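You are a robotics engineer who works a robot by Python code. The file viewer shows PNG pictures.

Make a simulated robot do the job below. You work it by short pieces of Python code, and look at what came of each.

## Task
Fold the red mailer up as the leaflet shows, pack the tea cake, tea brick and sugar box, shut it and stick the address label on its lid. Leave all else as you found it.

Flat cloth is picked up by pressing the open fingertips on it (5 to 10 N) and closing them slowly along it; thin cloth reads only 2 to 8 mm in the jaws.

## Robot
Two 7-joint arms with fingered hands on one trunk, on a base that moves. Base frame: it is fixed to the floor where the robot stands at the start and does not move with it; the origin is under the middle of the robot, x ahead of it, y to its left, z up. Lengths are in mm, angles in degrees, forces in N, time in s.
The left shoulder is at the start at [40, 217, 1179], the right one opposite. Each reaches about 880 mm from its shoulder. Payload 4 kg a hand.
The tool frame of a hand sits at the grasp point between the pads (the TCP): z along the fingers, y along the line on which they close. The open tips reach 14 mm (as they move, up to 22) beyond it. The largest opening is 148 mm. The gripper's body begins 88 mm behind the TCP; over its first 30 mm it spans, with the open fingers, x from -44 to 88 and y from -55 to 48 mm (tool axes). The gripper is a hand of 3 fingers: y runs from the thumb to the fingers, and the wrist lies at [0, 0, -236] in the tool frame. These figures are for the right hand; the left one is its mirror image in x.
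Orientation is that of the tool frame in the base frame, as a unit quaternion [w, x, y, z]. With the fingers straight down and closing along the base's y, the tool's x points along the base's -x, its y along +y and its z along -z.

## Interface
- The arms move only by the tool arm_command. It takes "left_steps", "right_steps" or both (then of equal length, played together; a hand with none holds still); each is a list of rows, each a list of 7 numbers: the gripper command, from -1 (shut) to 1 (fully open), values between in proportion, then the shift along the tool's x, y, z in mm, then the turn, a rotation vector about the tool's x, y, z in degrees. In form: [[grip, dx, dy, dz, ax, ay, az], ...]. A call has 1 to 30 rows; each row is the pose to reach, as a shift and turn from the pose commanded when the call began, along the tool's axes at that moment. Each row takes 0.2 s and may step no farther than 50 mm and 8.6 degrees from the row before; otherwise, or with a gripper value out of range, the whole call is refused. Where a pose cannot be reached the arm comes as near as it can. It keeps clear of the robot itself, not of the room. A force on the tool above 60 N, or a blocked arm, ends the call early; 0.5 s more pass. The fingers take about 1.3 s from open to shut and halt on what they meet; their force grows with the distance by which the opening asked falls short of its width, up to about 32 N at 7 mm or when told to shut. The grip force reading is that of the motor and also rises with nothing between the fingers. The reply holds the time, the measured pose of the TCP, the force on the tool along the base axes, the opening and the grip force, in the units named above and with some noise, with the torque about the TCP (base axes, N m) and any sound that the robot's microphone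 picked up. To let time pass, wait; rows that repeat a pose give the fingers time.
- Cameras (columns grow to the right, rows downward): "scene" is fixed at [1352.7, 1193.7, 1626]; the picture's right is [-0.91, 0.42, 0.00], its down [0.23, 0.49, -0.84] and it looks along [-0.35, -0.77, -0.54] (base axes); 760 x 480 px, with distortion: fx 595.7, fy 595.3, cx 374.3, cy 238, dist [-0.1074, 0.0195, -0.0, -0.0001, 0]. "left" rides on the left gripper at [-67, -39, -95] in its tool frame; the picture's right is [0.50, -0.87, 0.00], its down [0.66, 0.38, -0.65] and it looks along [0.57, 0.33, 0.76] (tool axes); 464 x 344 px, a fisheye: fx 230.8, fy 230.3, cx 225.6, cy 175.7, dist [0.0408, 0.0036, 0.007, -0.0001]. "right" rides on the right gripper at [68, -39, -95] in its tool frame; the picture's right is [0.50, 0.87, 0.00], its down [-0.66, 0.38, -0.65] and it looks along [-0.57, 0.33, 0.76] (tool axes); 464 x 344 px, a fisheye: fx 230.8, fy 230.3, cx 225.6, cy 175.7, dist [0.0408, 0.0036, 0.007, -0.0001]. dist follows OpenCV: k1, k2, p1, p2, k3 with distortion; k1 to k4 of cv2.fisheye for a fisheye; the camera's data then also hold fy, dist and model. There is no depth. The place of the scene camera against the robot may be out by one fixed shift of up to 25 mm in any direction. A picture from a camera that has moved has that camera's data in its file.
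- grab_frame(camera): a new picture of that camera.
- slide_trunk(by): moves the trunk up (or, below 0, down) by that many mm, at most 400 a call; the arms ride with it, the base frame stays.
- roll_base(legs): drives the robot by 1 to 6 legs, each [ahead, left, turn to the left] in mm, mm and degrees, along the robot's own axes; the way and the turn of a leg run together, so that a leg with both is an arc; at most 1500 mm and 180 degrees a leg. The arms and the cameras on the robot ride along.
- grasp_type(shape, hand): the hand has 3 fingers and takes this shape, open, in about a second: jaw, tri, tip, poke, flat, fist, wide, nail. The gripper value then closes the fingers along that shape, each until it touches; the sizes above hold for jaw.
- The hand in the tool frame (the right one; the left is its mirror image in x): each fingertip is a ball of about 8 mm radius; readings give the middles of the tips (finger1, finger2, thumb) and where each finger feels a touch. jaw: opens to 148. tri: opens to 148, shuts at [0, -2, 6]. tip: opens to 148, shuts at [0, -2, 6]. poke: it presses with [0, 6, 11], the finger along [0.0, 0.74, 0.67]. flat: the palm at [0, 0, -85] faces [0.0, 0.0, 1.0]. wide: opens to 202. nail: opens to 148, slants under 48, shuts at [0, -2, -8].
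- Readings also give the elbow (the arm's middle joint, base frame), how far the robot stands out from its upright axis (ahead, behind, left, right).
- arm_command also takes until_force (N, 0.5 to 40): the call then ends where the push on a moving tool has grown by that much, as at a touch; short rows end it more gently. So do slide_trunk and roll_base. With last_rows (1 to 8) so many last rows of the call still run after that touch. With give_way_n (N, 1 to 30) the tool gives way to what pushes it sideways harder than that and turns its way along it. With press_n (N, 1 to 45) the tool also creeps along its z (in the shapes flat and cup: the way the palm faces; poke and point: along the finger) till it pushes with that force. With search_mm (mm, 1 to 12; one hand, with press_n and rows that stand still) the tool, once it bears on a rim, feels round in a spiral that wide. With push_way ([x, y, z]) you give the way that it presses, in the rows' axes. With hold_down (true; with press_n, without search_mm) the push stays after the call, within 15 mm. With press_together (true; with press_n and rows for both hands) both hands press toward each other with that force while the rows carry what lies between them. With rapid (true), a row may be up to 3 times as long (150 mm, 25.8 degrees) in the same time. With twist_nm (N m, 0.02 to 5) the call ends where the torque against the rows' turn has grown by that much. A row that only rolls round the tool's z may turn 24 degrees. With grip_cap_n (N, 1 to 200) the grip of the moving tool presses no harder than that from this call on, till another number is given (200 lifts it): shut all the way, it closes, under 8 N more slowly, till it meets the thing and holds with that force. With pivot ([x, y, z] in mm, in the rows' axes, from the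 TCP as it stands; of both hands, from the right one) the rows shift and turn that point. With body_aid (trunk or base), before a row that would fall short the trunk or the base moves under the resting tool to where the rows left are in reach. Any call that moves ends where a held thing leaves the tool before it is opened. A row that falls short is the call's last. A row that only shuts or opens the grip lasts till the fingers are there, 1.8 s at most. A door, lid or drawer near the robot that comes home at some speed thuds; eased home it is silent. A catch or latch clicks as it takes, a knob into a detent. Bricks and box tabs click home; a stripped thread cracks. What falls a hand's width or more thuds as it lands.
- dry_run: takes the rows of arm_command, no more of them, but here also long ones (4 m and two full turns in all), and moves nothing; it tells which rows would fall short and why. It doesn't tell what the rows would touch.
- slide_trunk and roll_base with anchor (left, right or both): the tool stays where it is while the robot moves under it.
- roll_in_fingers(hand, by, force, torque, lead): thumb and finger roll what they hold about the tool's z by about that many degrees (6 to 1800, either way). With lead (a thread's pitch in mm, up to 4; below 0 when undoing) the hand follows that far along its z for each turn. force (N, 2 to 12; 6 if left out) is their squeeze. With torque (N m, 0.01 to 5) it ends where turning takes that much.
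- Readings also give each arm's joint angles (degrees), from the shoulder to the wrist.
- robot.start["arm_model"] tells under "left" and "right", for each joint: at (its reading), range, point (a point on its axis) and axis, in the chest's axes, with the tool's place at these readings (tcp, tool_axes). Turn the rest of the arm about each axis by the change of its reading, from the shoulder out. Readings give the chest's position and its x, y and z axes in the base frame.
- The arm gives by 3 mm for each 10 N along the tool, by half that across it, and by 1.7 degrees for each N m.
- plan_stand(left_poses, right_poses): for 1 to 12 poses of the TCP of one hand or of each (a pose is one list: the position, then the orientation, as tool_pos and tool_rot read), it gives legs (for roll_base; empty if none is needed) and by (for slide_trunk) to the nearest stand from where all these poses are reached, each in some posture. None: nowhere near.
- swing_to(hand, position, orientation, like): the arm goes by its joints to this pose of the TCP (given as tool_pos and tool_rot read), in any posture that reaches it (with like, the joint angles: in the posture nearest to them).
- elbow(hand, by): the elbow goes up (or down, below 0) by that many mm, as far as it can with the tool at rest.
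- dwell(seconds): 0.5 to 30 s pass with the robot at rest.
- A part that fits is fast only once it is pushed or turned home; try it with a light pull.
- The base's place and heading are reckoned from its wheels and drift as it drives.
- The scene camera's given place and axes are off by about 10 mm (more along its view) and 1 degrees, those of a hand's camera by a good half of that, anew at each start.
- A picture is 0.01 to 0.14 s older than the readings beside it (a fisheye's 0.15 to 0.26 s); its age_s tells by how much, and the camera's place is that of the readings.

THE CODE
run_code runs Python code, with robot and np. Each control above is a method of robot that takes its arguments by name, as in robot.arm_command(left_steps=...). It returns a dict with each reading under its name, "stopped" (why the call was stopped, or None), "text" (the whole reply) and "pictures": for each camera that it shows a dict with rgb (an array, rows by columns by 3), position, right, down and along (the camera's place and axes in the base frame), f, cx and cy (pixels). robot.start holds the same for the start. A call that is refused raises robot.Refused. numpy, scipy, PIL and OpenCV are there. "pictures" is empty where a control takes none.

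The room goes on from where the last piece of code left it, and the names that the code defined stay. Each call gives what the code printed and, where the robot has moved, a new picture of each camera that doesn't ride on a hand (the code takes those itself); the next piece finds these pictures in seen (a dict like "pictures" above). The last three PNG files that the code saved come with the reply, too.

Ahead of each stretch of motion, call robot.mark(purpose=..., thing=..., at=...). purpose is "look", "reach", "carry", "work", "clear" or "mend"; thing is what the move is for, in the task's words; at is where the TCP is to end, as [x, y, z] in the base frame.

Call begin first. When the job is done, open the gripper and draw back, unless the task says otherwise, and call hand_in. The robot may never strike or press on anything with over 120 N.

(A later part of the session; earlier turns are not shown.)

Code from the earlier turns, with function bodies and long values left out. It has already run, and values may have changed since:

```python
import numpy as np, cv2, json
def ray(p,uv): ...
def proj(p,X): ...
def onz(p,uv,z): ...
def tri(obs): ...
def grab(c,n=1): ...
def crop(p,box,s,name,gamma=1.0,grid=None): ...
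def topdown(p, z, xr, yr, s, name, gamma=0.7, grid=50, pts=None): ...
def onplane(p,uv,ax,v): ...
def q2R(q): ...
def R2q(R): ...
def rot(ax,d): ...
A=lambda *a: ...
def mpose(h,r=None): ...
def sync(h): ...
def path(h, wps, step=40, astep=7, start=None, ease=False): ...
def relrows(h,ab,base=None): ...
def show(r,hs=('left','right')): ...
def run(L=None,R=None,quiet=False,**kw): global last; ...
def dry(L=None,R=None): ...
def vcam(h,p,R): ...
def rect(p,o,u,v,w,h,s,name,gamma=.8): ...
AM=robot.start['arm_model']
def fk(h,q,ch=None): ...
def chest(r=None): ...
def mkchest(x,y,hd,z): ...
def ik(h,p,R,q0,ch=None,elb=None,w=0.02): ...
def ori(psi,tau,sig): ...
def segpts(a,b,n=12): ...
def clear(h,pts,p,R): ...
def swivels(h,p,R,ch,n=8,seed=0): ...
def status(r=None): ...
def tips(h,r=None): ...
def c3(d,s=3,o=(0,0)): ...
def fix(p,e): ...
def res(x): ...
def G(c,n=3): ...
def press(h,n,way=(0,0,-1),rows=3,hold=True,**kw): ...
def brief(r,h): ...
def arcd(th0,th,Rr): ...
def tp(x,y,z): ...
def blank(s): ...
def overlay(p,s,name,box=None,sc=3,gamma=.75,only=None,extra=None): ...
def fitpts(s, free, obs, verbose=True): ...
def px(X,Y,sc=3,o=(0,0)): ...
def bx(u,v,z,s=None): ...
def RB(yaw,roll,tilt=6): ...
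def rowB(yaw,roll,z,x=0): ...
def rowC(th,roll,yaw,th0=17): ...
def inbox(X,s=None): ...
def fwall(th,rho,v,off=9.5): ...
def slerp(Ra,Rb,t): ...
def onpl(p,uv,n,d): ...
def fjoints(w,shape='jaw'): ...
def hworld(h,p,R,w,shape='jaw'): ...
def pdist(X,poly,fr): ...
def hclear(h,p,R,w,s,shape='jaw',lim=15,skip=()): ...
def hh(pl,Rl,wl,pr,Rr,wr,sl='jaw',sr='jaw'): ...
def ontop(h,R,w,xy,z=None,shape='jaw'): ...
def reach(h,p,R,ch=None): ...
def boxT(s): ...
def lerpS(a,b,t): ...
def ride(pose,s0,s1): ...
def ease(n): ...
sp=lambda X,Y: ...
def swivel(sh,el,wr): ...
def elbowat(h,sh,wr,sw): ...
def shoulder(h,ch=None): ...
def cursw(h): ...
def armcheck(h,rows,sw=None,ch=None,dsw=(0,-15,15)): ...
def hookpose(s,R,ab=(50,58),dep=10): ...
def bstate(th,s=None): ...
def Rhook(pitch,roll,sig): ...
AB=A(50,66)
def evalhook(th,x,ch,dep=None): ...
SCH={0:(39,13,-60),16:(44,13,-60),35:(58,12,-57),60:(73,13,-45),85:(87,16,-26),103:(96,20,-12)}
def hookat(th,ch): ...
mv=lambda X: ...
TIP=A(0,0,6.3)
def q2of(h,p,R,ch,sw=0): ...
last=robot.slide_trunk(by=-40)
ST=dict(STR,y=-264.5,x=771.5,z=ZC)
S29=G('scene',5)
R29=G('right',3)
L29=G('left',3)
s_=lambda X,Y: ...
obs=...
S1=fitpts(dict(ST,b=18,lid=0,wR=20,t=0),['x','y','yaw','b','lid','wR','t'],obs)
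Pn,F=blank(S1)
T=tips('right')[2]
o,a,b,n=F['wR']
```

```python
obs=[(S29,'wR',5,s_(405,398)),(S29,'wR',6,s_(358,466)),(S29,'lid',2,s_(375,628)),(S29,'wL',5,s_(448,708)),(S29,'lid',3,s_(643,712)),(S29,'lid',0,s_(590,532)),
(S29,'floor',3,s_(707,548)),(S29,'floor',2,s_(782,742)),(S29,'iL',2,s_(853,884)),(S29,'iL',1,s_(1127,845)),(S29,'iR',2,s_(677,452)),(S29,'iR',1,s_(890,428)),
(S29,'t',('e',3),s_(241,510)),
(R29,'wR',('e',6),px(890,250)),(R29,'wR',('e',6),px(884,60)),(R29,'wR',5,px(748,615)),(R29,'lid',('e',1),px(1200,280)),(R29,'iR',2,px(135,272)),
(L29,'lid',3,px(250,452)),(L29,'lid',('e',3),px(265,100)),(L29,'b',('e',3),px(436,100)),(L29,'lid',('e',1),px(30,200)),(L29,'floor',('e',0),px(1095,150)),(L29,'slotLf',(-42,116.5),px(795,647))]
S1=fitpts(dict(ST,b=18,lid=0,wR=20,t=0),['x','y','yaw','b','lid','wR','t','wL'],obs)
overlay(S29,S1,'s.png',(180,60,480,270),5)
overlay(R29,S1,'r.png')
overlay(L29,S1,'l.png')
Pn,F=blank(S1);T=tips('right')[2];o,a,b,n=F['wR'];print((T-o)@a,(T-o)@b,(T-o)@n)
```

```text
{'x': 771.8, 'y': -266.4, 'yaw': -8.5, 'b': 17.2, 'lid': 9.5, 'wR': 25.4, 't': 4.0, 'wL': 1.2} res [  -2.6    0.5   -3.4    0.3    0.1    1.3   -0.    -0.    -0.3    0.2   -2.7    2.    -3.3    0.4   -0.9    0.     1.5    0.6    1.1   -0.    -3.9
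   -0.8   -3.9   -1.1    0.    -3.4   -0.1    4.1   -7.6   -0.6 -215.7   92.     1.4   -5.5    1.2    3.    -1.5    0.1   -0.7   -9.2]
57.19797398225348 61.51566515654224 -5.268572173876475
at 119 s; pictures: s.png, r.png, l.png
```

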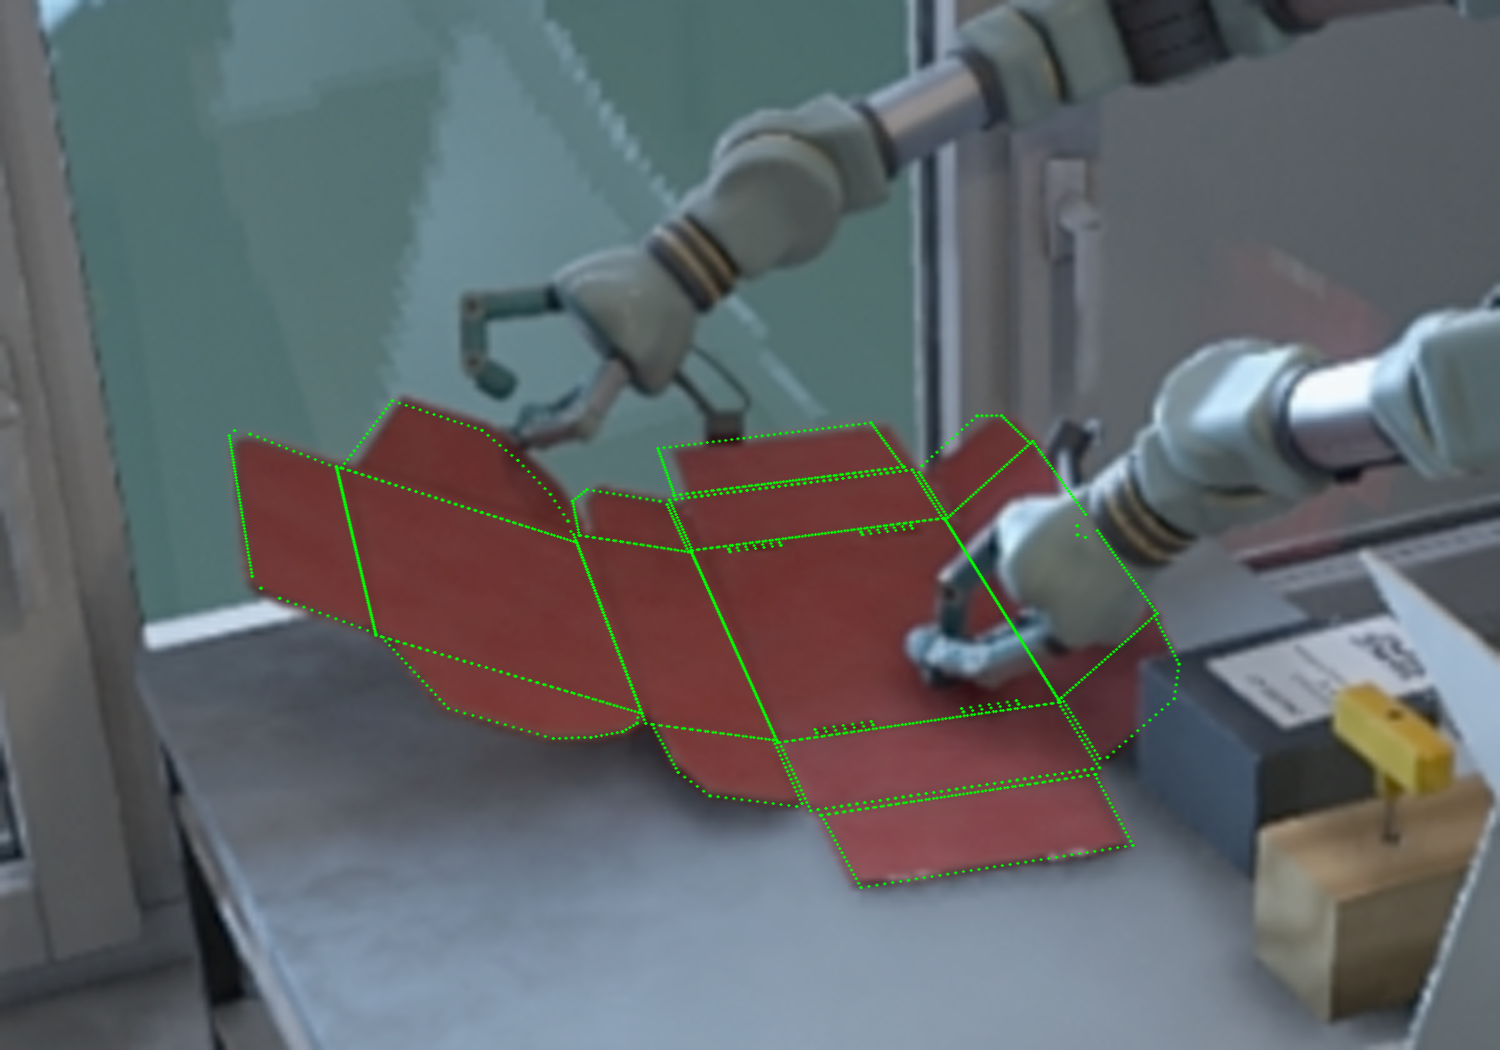

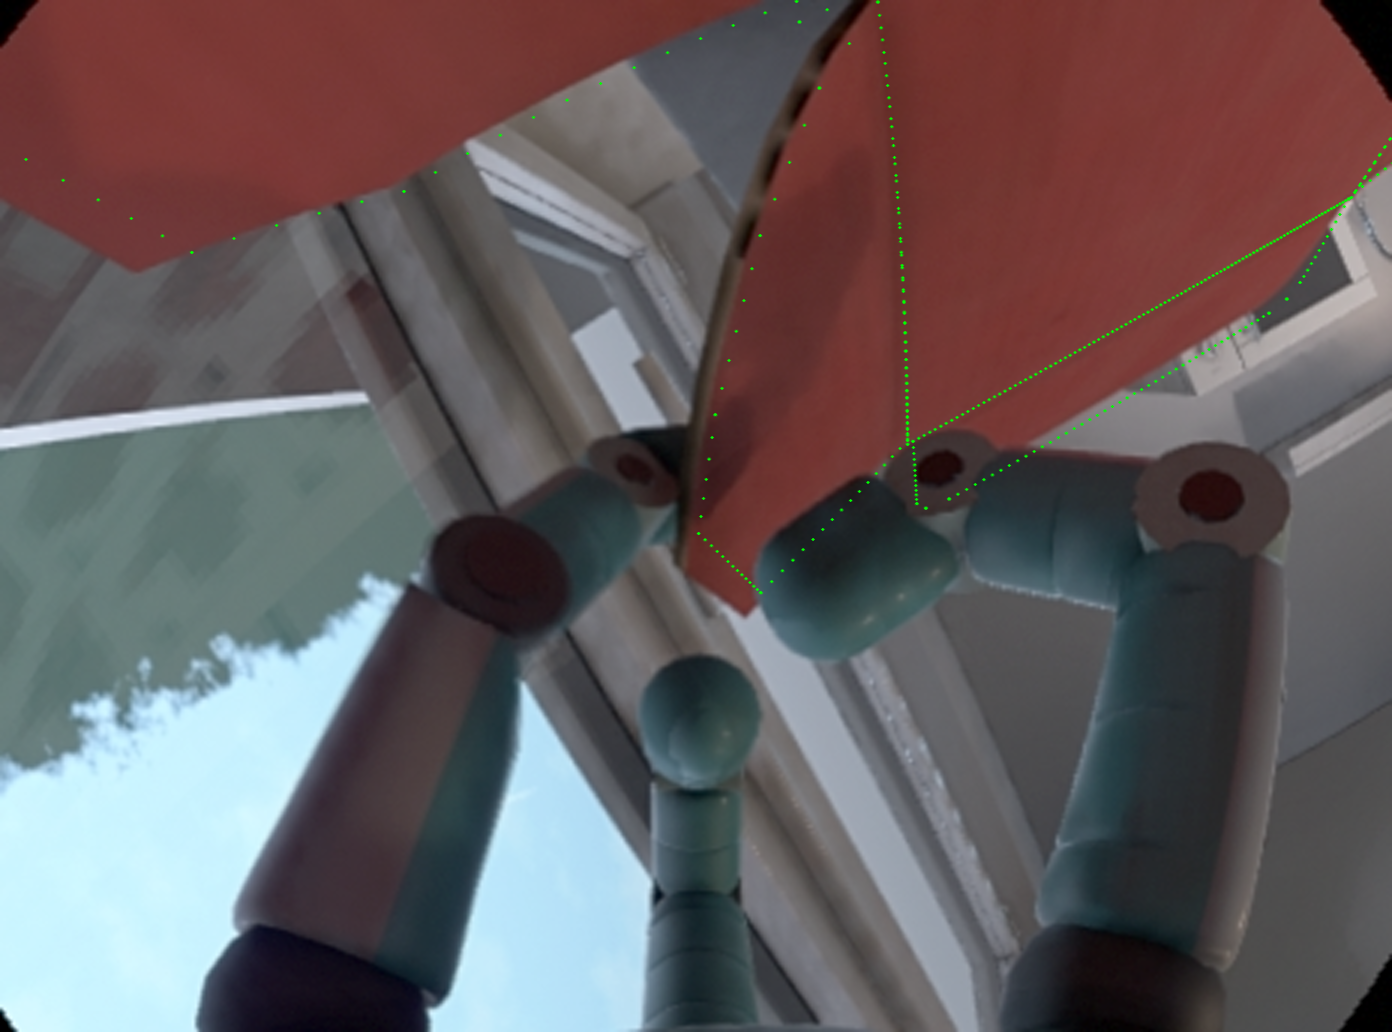

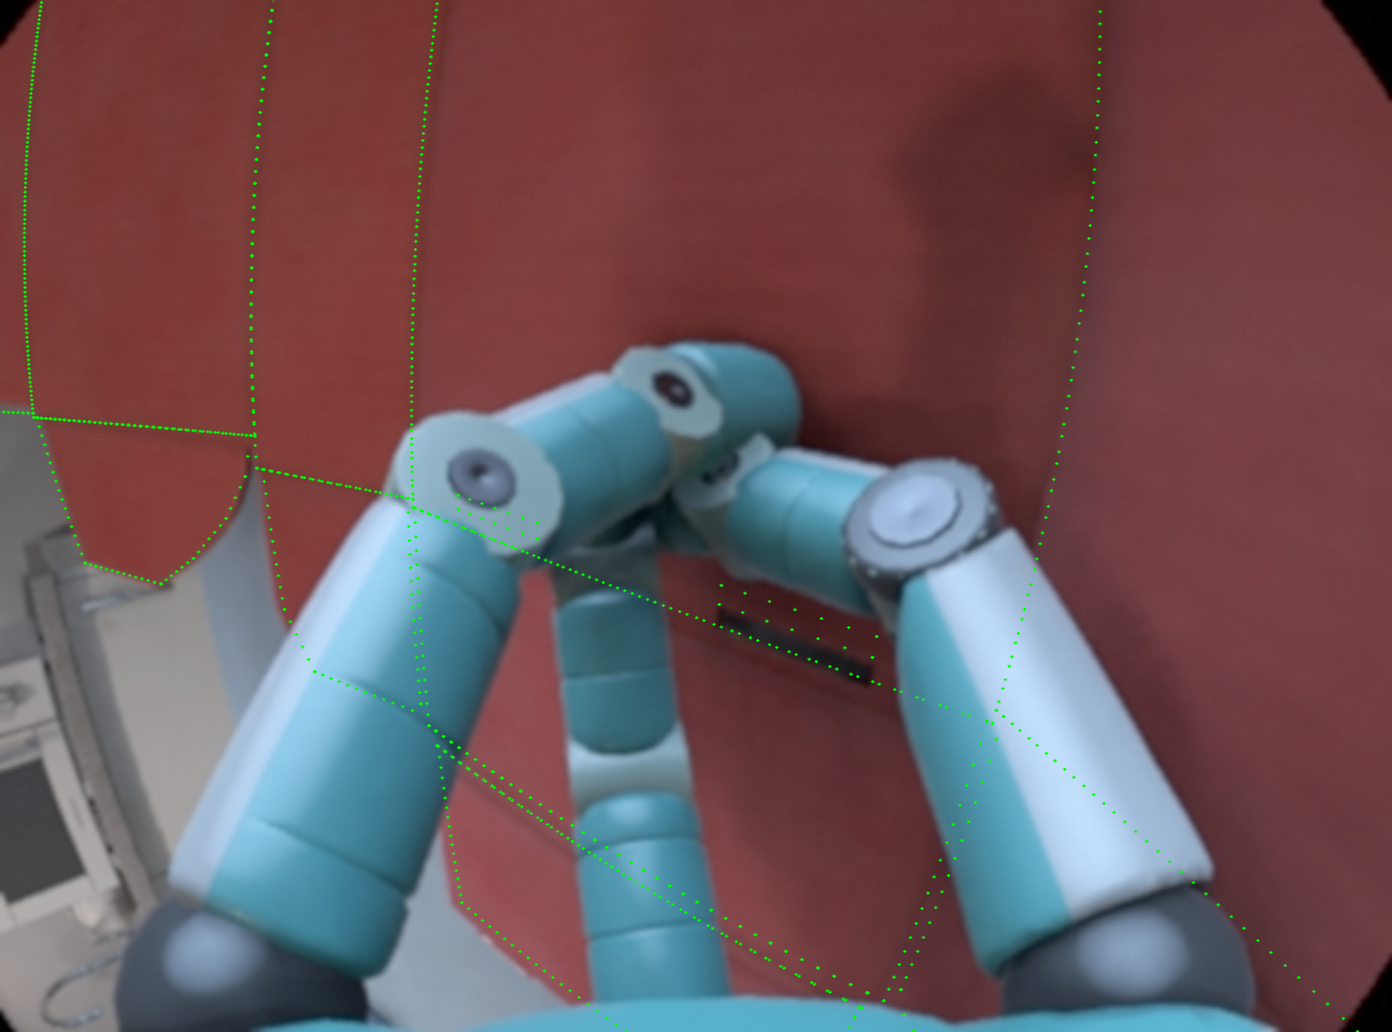

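```python
obsR=[(R29,'wR',('e',6),px(890,250)),(R29,'wR',('e',6),px(884,60)),(R29,'wR',5,px(748,615)),(R29,'wR',4,px(688,565)),(R29,'lid',('e',1),px(1200,280)),(R29,'iR',1,px(135,272)),(R29,'t',('e',3),px(1150,378)),(R29,'wR',3,px(742,255))]
print(blank(S1)[0]['iR'])
SR=fitpts(S1,['x','y','b','lid','wR'],obsR)
overlay(R29,SR,'r.png')
p,R=mpose('right')
def hookinfo(p,R,s):
    Pn,F=blank(s);o,a,b,n=F['wR'];X,rad,tag=hworld('right',p,R,0,'poke')
    d=pdist(X,Pn['wR'],F['wR'])-rad
    th_=np.isin(tag,['tip2','f2.2','f2.1'])
    T=p+R@TIP;td=R@A(0,.73,.68)
    print('tip a,b,n',np.round([(T-o)@a,(T-o)@b,(T-o)@n],1),'thumb d',d[th_].round(1),'others',hclear('right',p,R,0,s,'poke',40),'fing',d[~th_].min().round(1),'dir',np.round([td@a,td@b,td@n],2))
hookinfo(p,R,S1);hookinfo(p,R,SR)
print(shoulder('right'),reach('right',p,R),AM['right']['range'])
```

```text
[[ 666.9 -456.9  802.2]
 [ 658.9 -530.6  802.2]
 [ 802.3 -552.   802.2]
 [ 816.2 -479.3  802.2]]
{'x': 1020.2, 'y': -278.3, 'b': 172.1, 'lid': -136.5, 'wR': -2.8} res [  0.1  10.5   6.8 -51.   12.3 -61.6   0.9  -0.4  47.   -0.7   0.7  20. ]
tip a,b,n [56.9 62.4 -5.4] thumb d [34.1 26.3 18.7 11.3  4.5  5.5 -0.6 -4.4 -4.8] others {'ebR': (39, 'f2.0'), 'wR': (-5, 'tip2')} fing 24.7 dir [-0.6  0.8  0.1]
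tip a,b,n [ 74.8 -11.   82.3] thumb d [138.1 129.9 121.8 113.7 105.6 106.6 100.5  94.6  88.8] others {'efR': (35, 'f2.0')} fing 113.7 dir [-0.5  0.8 -0.3]
[ 309.1 -155.8 1195.4] 570 [[-66.0, 170.0], [-23.0, 147.0], [-147.0, 147.0], [2.0, 144.0], [-164.0, 164.0], [-164.0, 164.0], [-172.0, 172.0]]
at 119 s; pictures: r.png
```

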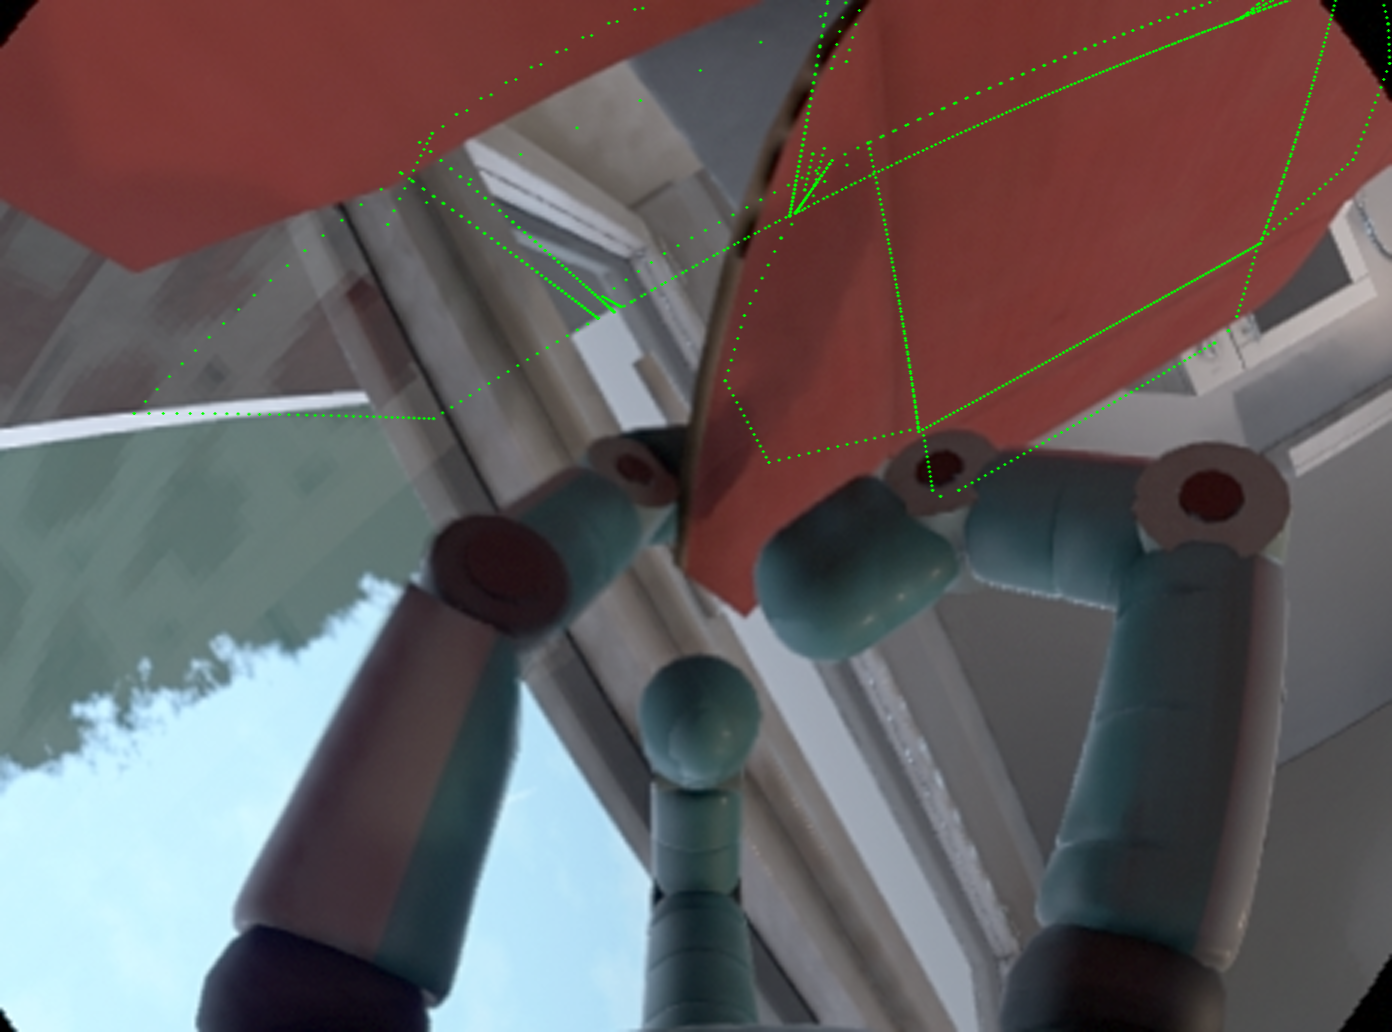

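```python
print(proj(R29,blank(S1)[0]['ebR'])*3)
obsR=[(R29,'wR',('e',6),px(890,250)),(R29,'wR',('e',6),px(884,60)),(R29,'wR',5,px(748,615)),(R29,'wR',4,px(688,565)),(R29,'lid',('e',1),px(1200,280)),(R29,'ebR',4,px(135,272)),(R29,'t',('e',3),px(1150,378)),(R29,'wR',3,px(742,255)),(R29,'ebR',('e',4),px(600,72))]
SR=fitpts(S1,['x','y','b','lid','wR'],obsR)
overlay(R29,SR,'r.png')
hookinfo(p,R,SR)
```

```text
[[ 633.9 -777.1]
 [-277.9  -69.5]
 [-249.3    4.3]
 [ 190.4  250.9]
 [ 402.5  189.9]
 [ 795.1   -0.2]]
{'x': 761.9, 'y': -270.4, 'b': 21.4, 'lid': 2.3, 'wR': 27.5} res [ -1.    0.4   0.4  -0.1  -0.8   4.1   0.3  65.6 -16.1   1.1 -13.6  69.    0.2]
tip a,b,n [ 49.   69.3 -10.3] thumb d [23.8 16.5  9.9  4.4  2.1  3.1  1.8  1.   0.1] others {'ebR': (36, 'f2.0'), 'lid': (38, 'f0.1'), 'wR': (0, 'tip2')} fing 15.3 dir [-0.5  0.8  0.1]
at 119 s; pictures: r.png
```

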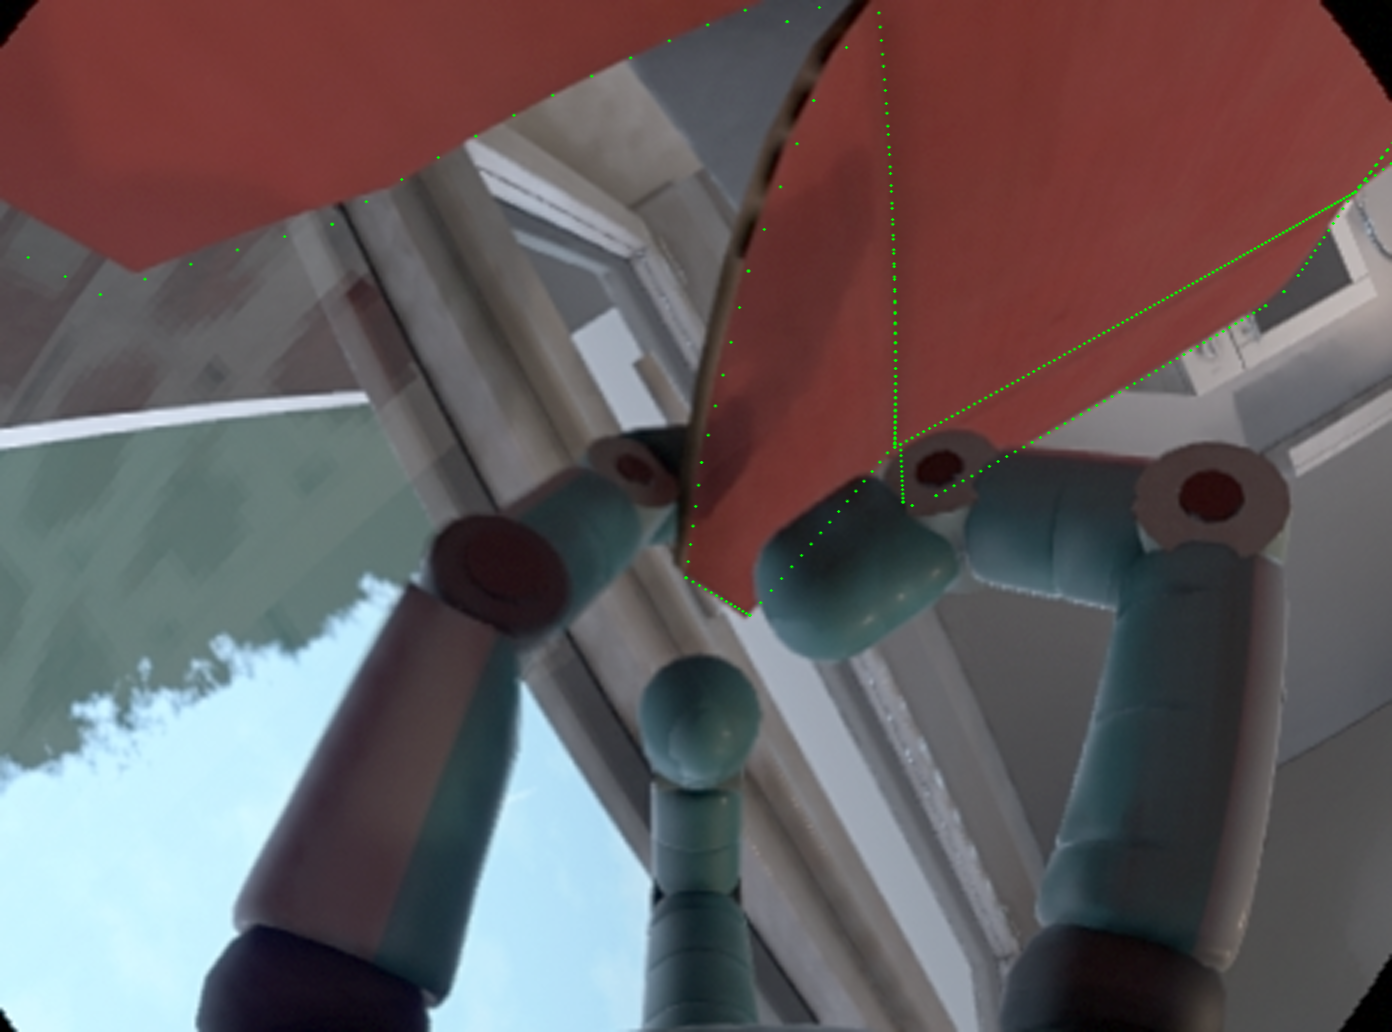

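```python
obsR[5]=(R29,'ebR',3,px(135,272))
SR=fitpts(S1,['x','y','b','lid','wR'],obsR);hookinfo(p,R,SR)
SH=dict(ST,x=SR['x'],y=SR['y'],yaw=-8.8)
def bst(th,wr=28,lid=7): return dict(SH,b=th,lid=lid,wR=wr,t=3)
ch=chest();shR=shoulder('right')
def ev2(th,x,a,b,wr=28,full=False):
    s=bst(th,wr);R=Rhook(*x[:3]);Pn,F=blank(s)
    o,a_,b_,n=F['wR'];p=o+a_*a+b_*b-n*10.2-R@TIP
    X,rad,tag=hworld('right',p,R,0,'poke');th_=np.isin(tag,['tip2','f2.2','f2.1','f2.0'])
    dth=(pdist(X[th_],Pn['wR'],F['wR'])-rad[th_]).min()
    fw=(pdist(X[~th_],Pn['wR'],F['wR'])-rad[~th_]).min()
    m=min((pdist(X,Pn[k],F[k])-rad).min() for k in('lid','b','ebR','sR','iR','efR','t','f'))
    wr_=p-236*R[:,2]
    el=elbowat('right',shR,wr_,-25)
    fa=(wr_-el)/np.linalg.norm(wr_-el)
    return dict(p=p,R=R,dth=dth,fw=fw,m=m,ymin=(X[:,1]-rad).min(),zmin=(X[:,2]-rad).min(),reach=np.linalg.norm(wr_-shR),el=el,wr=wr_,bend=np.degrees(np.arccos(fa@R[:,2])))
from scipy.optimize import minimize
x=A(58,12,-57);KF={}
for th,a,b in((24,42,85),(32,38,100),(45,38,100),(60,38,100),(75,38,100),(90,38,95),(105,38,90),(120,38,85),(136,38,80)):
    x0=x.copy()
    def c(x):
        e=ev2(th,x,a,b);h=lambda v:max(0,v)**2
        return 4*h(-1-e['dth'])+h(7-e['fw'])+h(14-e['m'])+h(-540-e['ymin'])+h(e['reach']-615)+h(-470-e['el'][1])+.002*np.sum((x-x0)**2)+.01*h(e['bend']-40)+(h(-470-e['wr'][1]) if e['wr'][0]<560 else 0)
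    o=minimize(c,x0,method='Nelder-Mead',options=dict(initial_simplex=np.vstack([x0,x0+np.eye(3)*8])));x=o.x;e=ev2(th,x,a,b);KF[th]=(x.copy(),a,b)
    print(th,x.round(0),round(o.fun,1),{k:np.round(v).tolist() for k,v in e.items() if k!='R'})
pl,Rl=mpose('left')
for th in(105,120,130,136): print(th,hclear('left',pl,Rl,0,bst(th),'jaw',40,skip=('floor','f','sL','efL')))
```

```text
{'x': 765.4, 'y': -268.8, 'b': 19.3, 'lid': 5.9, 'wR': 27.2} res [ -1.8   0.7   2.4  -2.6   1.3  -1.7  -0.1  -0.1   0.3  -0.3 -11.5  62.1   0.3]
tip a,b,n [52.1 67.  -8.9] thumb d [27.5 20.  12.9  6.4  1.9  2.9  0.1 -0.6 -1.3] others {'ebR': (37, 'f2.0'), 'wR': (-1, 'tip2')} fing 18.7 dir [-0.5  0.8  0.1]
24 [ 60.  15. -56.] 0.0 {'p': [951.0, -452.0, 889.0], 'dth': -1.0, 'fw': 11.0, 'm': 34.0, 'ymin': -532.0, 'zmin': 860.0, 'reach': 578.0, 'el': [471.0, -437.0, 1026.0], 'wr': [746.0, -480.0, 1003.0], 'bend': 29.0}
32 [ 67.  18. -50.] 0.2 {'p': [951.0, -449.0, 914.0], 'dth': -1.0, 'fw': 9.0, 'm': 31.0, 'ymin': -540.0, 'zmin': 867.0, 'reach': 574.0, 'el': [462.0, -442.0, 1025.0], 'wr': [736.0, -488.0, 1003.0], 'bend': 26.0}
45 [ 77.  20. -47.] 0.2 {'p': [923.0, -444.0, 941.0], 'dth': -1.0, 'fw': 8.0, 'm': 31.0, 'ymin': -540.0, 'zmin': 870.0, 'reach': 550.0, 'el': [421.0, -451.0, 1009.0], 'wr': [697.0, -488.0, 993.0], 'bend': 21.0}
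60 [ 83.  21. -39.] 0.2 {'p': [884.0, -439.0, 963.0], 'dth': -1.0, 'fw': 7.0, 'm': 31.0, 'ymin': -540.0, 'zmin': 876.0, 'reach': 522.0, 'el': [378.0, -457.0, 999.0], 'wr': [655.0, -488.0, 990.0], 'bend': 19.0}
75 [ 89.  23. -32.] 0.2 {'p': [841.0, -432.0, 975.0], 'dth': -1.0, 'fw': 7.0, 'm': 31.0, 'ymin': -539.0, 'zmin': 874.0, 'reach': 499.0, 'el': [334.0, -455.0, 985.0], 'wr': [612.0, -487.0, 977.0], 'bend': 20.0}
90 [ 98.  22. -23.] 0.3 {'p': [797.0, -425.0, 970.0], 'dth': -1.0, 'fw': 7.0, 'm': 31.0, 'ymin': -532.0, 'zmin': 856.0, 'reach': 489.0, 'el': [294.0, -438.0, 962.0], 'wr': [569.0, -480.0, 937.0], 'bend': 26.0}
105 [107.  21. -14.] 0.4 {'p': [756.0, -419.0, 953.0], 'dth': -1.0, 'fw': 7.0, 'm': 30.0, 'ymin': -522.0, 'zmin': 833.0, 'reach': 494.0, 'el': [267.0, -414.0, 939.0], 'wr': [535.0, -470.0, 888.0], 'bend': 36.0}
120 [108.  20.   4.] 0.6 {'p': [722.0, -413.0, 928.0], 'dth': 0.0, 'fw': 7.0, 'm': 14.0, 'ymin': -513.0, 'zmin': 806.0, 'reach': 494.0, 'el': [240.0, -393.0, 925.0], 'wr': [502.0, -461.0, 858.0], 'bend': 41.0}
136 [110.  10.  20.] 630.1 {'p': [695.0, -408.0, 893.0], 'dth': -2.0, 'fw': 7.0, 'm': -11.0, 'ymin': -494.0, 'zmin': 762.0, 'reach': 488.0, 'el': [214.0, -358.0, 905.0], 'wr': [473.0, -412.0, 814.0], 'bend': 41.0}
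105 {}
120 {'lid': (38, 'f1.0'), 'wL': (38, 'palm')}
130 {'b': (36, 'f1.1'), 'lid': (14, 'f1.0'), 'wL': (8, 'palm'), 't': (31, 'cam')}
136 {'b': (29, 'f1.1'), 'ebL': (39, 'f1.1'), 'lid': (-1, 'f1.0'), 'wL': (-10, 'palm'), 't': (12, 'cam')}
at 119 s; pictures: none, as the robot has not moved
```

```python
x=KF[75][0].copy()
for th,a,b in((90,38,104),(103,38,108),(116,38,112),(128,38,114)):
    x0=x.copy()
    def c(x):
        e=ev2(th,x,a,b);h=lambda v:max(0,v)**2
        return 4*h(-1-e['dth'])+h(7-e['fw'])+h(20-e['m'])+h(-540-e['ymin'])+h(e['reach']-615)+h(-470-e['el'][1])+.002*np.sum((x-x0)**2)+.01*h(e['bend']-40)+(h(-472-e['wr'][1]) if e['wr'][0]<560 else 0)+.05*h(875-e['wr'][2])
    o=minimize(c,x0,method='Nelder-Mead',options=dict(initial_simplex=np.vstack([x0,x0+np.eye(3)*8])));x=o.x;e=ev2(th,x,a,b);KF[th]=(x.copy(),a,b)
    print(th,x.round(0),round(o.fun,1),{k:np.round(v).tolist() for k,v in e.items() if k!='R'})
    hookinfo(e['p'],e['R'],bst(th))
for k in (105,120,136): KF.pop(k,None)
KF[19]=(A(58,12,-57),52,67)
def hk(th,wr=28):
    ks=sorted(KF);f=lambda g:np.interp(th,ks,[g(KF[k]) for k in ks])
    e=ev2(th,[f(lambda v:v[0][i]) for i in range(3)],f(lambda v:v[1]),f(lambda v:v[2]),wr);return e['p'],e['R'],1
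rows=[hk(t) for t in list(np.arange(20,33,2))+list(np.arange(36,129,4))]
q=np.array(last['right_joint angles'])
for i,(p_,R_,g) in enumerate(rows):
    el=elbowat('right',shR,p_-236*R_[:,2],-25)
    q,err,pts=ik('right',p_,R_,q,elb=el)
    if i%3==0: print(i,p_.round(),q.round(),round(err,1),pts[3].round())
armcheck('right',rows,-25)
dry(None,rows[:30])
```

```text
90 [ 96.  24. -26.] 0.2 {'p': [796.0, -425.0, 979.0], 'dth': -1.0, 'fw': 7.0, 'm': 31.0, 'ymin': -537.0, 'zmin': 869.0, 'reach': 481.0, 'el': [292.0, -444.0, 970.0], 'wr': [568.0, -485.0, 958.0], 'bend': 24.0}
tip a,b,n [ 38.  104.  -10.2] thumb d [15.6  8.1  1.6 -1.   0.9  1.9  1.3  0.6  0. ] others {'lid': (31, 'tip2'), 'wR': (-1, 'f2.1')} fing 7.0 dir [-0.9  0.3  0.1]
103 [ 97.  22. -15.] 0.3 {'p': [755.0, -419.0, 973.0], 'dth': -1.0, 'fw': 9.0, 'm': 31.0, 'ymin': -524.0, 'zmin': 864.0, 'reach': 457.0, 'el': [251.0, -429.0, 958.0], 'wr': [527.0, -472.0, 947.0], 'bend': 24.0}
tip a,b,n [ 38.  108.  -10.2] thumb d [17.1  9.3  2.5 -1.   0.7  1.7  1.1  0.6  0. ] others {'lid': (31, 'tip2'), 'wR': (-1, 'f2.1')} fing 9.3 dir [-1.   0.1  0.1]
116 [ 97.  22. -15.] 0.0 {'p': [717.0, -413.0, 958.0], 'dth': -1.0, 'fw': 12.0, 'm': 22.0, 'ymin': -519.0, 'zmin': 849.0, 'reach': 445.0, 'el': [216.0, -409.0, 948.0], 'wr': [488.0, -467.0, 932.0], 'bend': 27.0}
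tip a,b,n [ 38.  112.  -10.2] thumb d [16.9  9.3  2.6 -1.   0.5  1.5  1.   0.5  0. ] others {'efR': (22, 'cam'), 'lid': (31, 'tip2'), 'wR': (-1, 'f2.1'), 't': (38, 'f1.1')} fing 11.8 dir [-1.   0.   0.1]
128 [ 87.  23. -12.] 0.2 {'p': [685.0, -408.0, 936.0], 'dth': 0.0, 'fw': 16.0, 'm': 20.0, 'ymin': -515.0, 'zmin': 843.0, 'reach': 422.0, 'el': [185.0, -398.0, 950.0], 'wr': [456.0, -463.0, 946.0], 'bend': 27.0}
tip a,b,n [ 38.  114.  -10.2] thumb d [17.7 10.3  4.1  1.2  1.8  2.8  1.9  0.9  0. ] others {'f': (36, 'f0.0'), 'efR': (20, 'cam'), 'lid': (31, 'tip2'), 'wR': (0, 'tip2'), 't': (30, 'f1.0')} fing 15.6 dir [-1.  -0.2  0.1]
0 [ 941. -457.  876.] [  20.   60.  -15.   67. -114.   32.  131.] 0.0 [ 464. -444. 1030.]
3 [ 952. -451.  895.] [  21.   59.  -12.   65. -106.   33.  118.] 0.0 [ 469. -438. 1026.]
6 [ 951. -449.  914.] [ 19.  59.  -9.  66. -96.  29. 104.] 0.0 [ 462. -442. 1024.]
9 [ 926. -445.  939.] [  7.  59.   2.  74. -84.  22.  91.] 0.0 [ 424. -450. 1010.]
12 [ 895. -440.  958.] [ -4.  57.  12.  82. -74.  19.  75.] 0.0 [ 390. -456. 1001.]
15 [ 862. -435.  971.] [-13.  54.  20.  88. -61.  18.  54.] 0.0 [ 355. -455.  989.]
18 [ 826. -430.  978.] [-20.  51.  26.  93. -46.  19.  30.] 0.0 [ 320. -450.  977.]
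21 [ 789. -424.  979.] [-26.  46.  31.  97. -33.  21.   6.] 0.0 [ 286. -441.  966.]
24 [ 752. -418.  972.] [-31.  41.  35. 102. -31.  21.  -7.] 0.0 [ 249. -427.  957.]
27 [ 717. -413.  958.] [-35.  36.  38. 105. -34.  25.  -8.] 0.0 [ 216. -410.  948.]
30 [ 685. -408.  936.] [-40.  33.  43. 110. -63.  26.  19.] 0.0 [ 184. -400.  952.]
right reach 422 577 [(-25, {'ymin': -540, 'disp': 337}), (-40, {'ymin': -540, 'disp': 319}), (-10, {'ymin': -552, 'disp': 346})]
every row is in reach
right fingertips at the last pose, as now bent (base frame): [[663.0, -407.0, 926.0], [663.0, -414.0, 959.0], [703.0, -411.0, 941.0]]
at 121 s; pictures: scene
```

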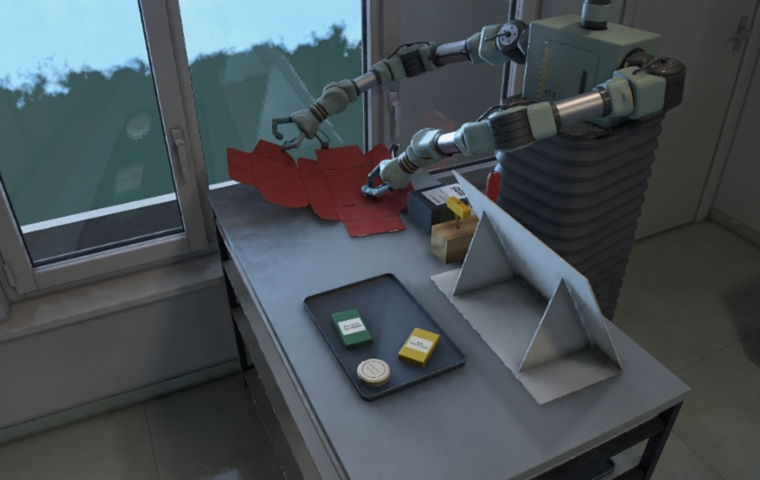

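```python
robot.mark(purpose='work',thing='back wall of the red mailer',at=hk(48)[0].round().tolist())
last=robot.elbow(hand='right',by=-50);show(last,('right',))
r=run(R=rows[1:11])
print(r['right_touch'],cursw('right'));status()
R30=G('right',2);S30=G('scene',3)
overlay(R30,bst(48),'r.png');overlay(S30,bst(48),'s.png',(180,40,480,250),5)
```

```text
t 122.8 stopped: None
  right [ 939.2 -456.6  873.2] err [-1.3 -1.2 -2.7] aerr 0.2 F [0.1, -1.5, -1.9] w 0.0 gf 0.0 elb [461.7, -444.7, 1031.3] q [19, 61, -15, 69, -117, 32, 136]
  extra {'left_still pressing with': 28, 'left_touch': [[-3.1, -12.3, 4.7], None, None], 'right_touch': [None, None, [1.7, 4.7, 2.3]], 'stops so far': 2}
t 126.5 stopped: None
  right [ 917.5 -447.2  943.6] err [ 1.6 -3.9 -2.6] aerr 0.4 F [-0.1, 0.3, -1.1] w 0.0 gf 0.1 elb [412.1, -442.4, 996.6] q [3, 56, 8, 76, -83, 23, 85]
  extra {'left_still pressing with': 28, 'left_touch': [[-4.3, -13.0, 6.5], None, None], "right joints allow a turn about the tool's z of": [200.0, -250.0], 'stops so far': 2}
Traceback (most recent call last):
  File "code80", line 5, in <module>
    print(r['right_touch'],cursw('right'));status()
          ~^^^^^^^^^^^^^^^
KeyError: 'right_touch'
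at 127 s; pictures: scene
```

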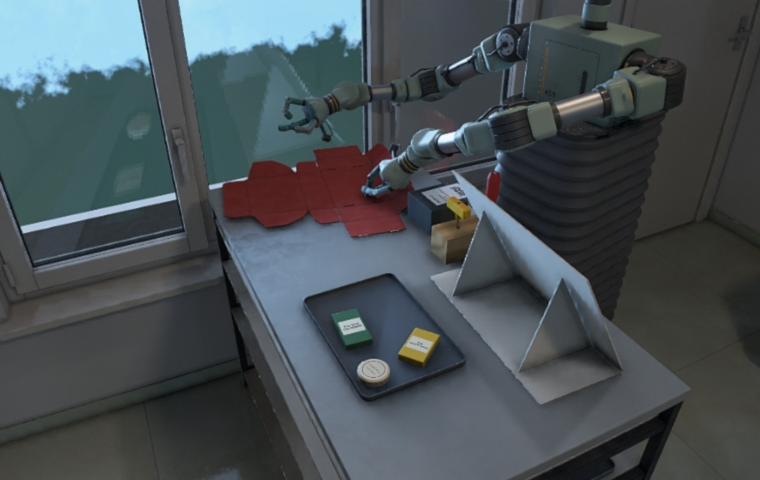

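```python
print(last['text'])
R30=G('right',3);S30=G('scene',5);L30=G('left',3)
s0=dict(S1,b=0,lid=0,wR=0,t=0,wL=0)
overlay(R30,s0,'r.png');overlay(S30,s0,'s.png',(180,60,480,270),5);overlay(L30,s0,'l.png')
```

```text
clock: 126.5
left_tool_pos: [763.7, -169.5, 814.8]
left_tool_rot: [0.378, 0.545, 0.747, -0.045]
left_wrist_force: [-2.1, 6.7, 28.1]
left_still pressing with: 28
left_wrist_torque: [-0.24, 0.26, -0.05]
left_width: 0.0
left_gripper_force: 4.9
left_shape: jaw
left_fingertips: [[-5.1, -16.5, 0.6], [-18.1, 4.9, -3.2], [0.2, 5.7, -1.0]]
left_touch: [[-4.3, -13.0, 6.5], -, -]
left_joint angles: [77.1, -21.2, -118.6, 67.1, -151.0, 40.7, -59.2]
left_elbow: [567.1, 179.8, 1105.8]
right_tool_pos: [917.5, -447.2, 943.6]
right_tool_rot: [0.547, 0.257, 0.73, 0.32]
right_wrist_force: [-0.1, 0.3, -1.1]
right_wrist_torque: [0.02, 0.0, 0.0]
right_width: 0.0
right_gripper_force: 0.1
right_shape: poke
right_fingertips: [[16.9, 8.8, -32.6], [-16.7, 10.5, -32.7], [0.1, -0.1, 6.0]]
right_joint angles: [2.7, 56.5, 8.5, 76.5, -83.4, 23.1, 84.9]
right_elbow: [412.1, -442.4, 996.6]
right joints allow a turn about the tool's z of: [200.0, -250.0]
trunk travel left (down, up): [-366.0, 140.0]
robot x, y, heading: [227.4, 52.4, 12.0]
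stands out: [590.0, 276.0, 287.0, 684.0]
chest position: [230.3, 51.3, 1194.1]
chest axes: [[0.9787, 0.2053, -0.0008], [-0.2053, 0.9787, 0.0004], [0.0009, -0.0002, 1.0]]
stops so far: 2
at 134 s; pictures: r.png, s.png, l.png
```

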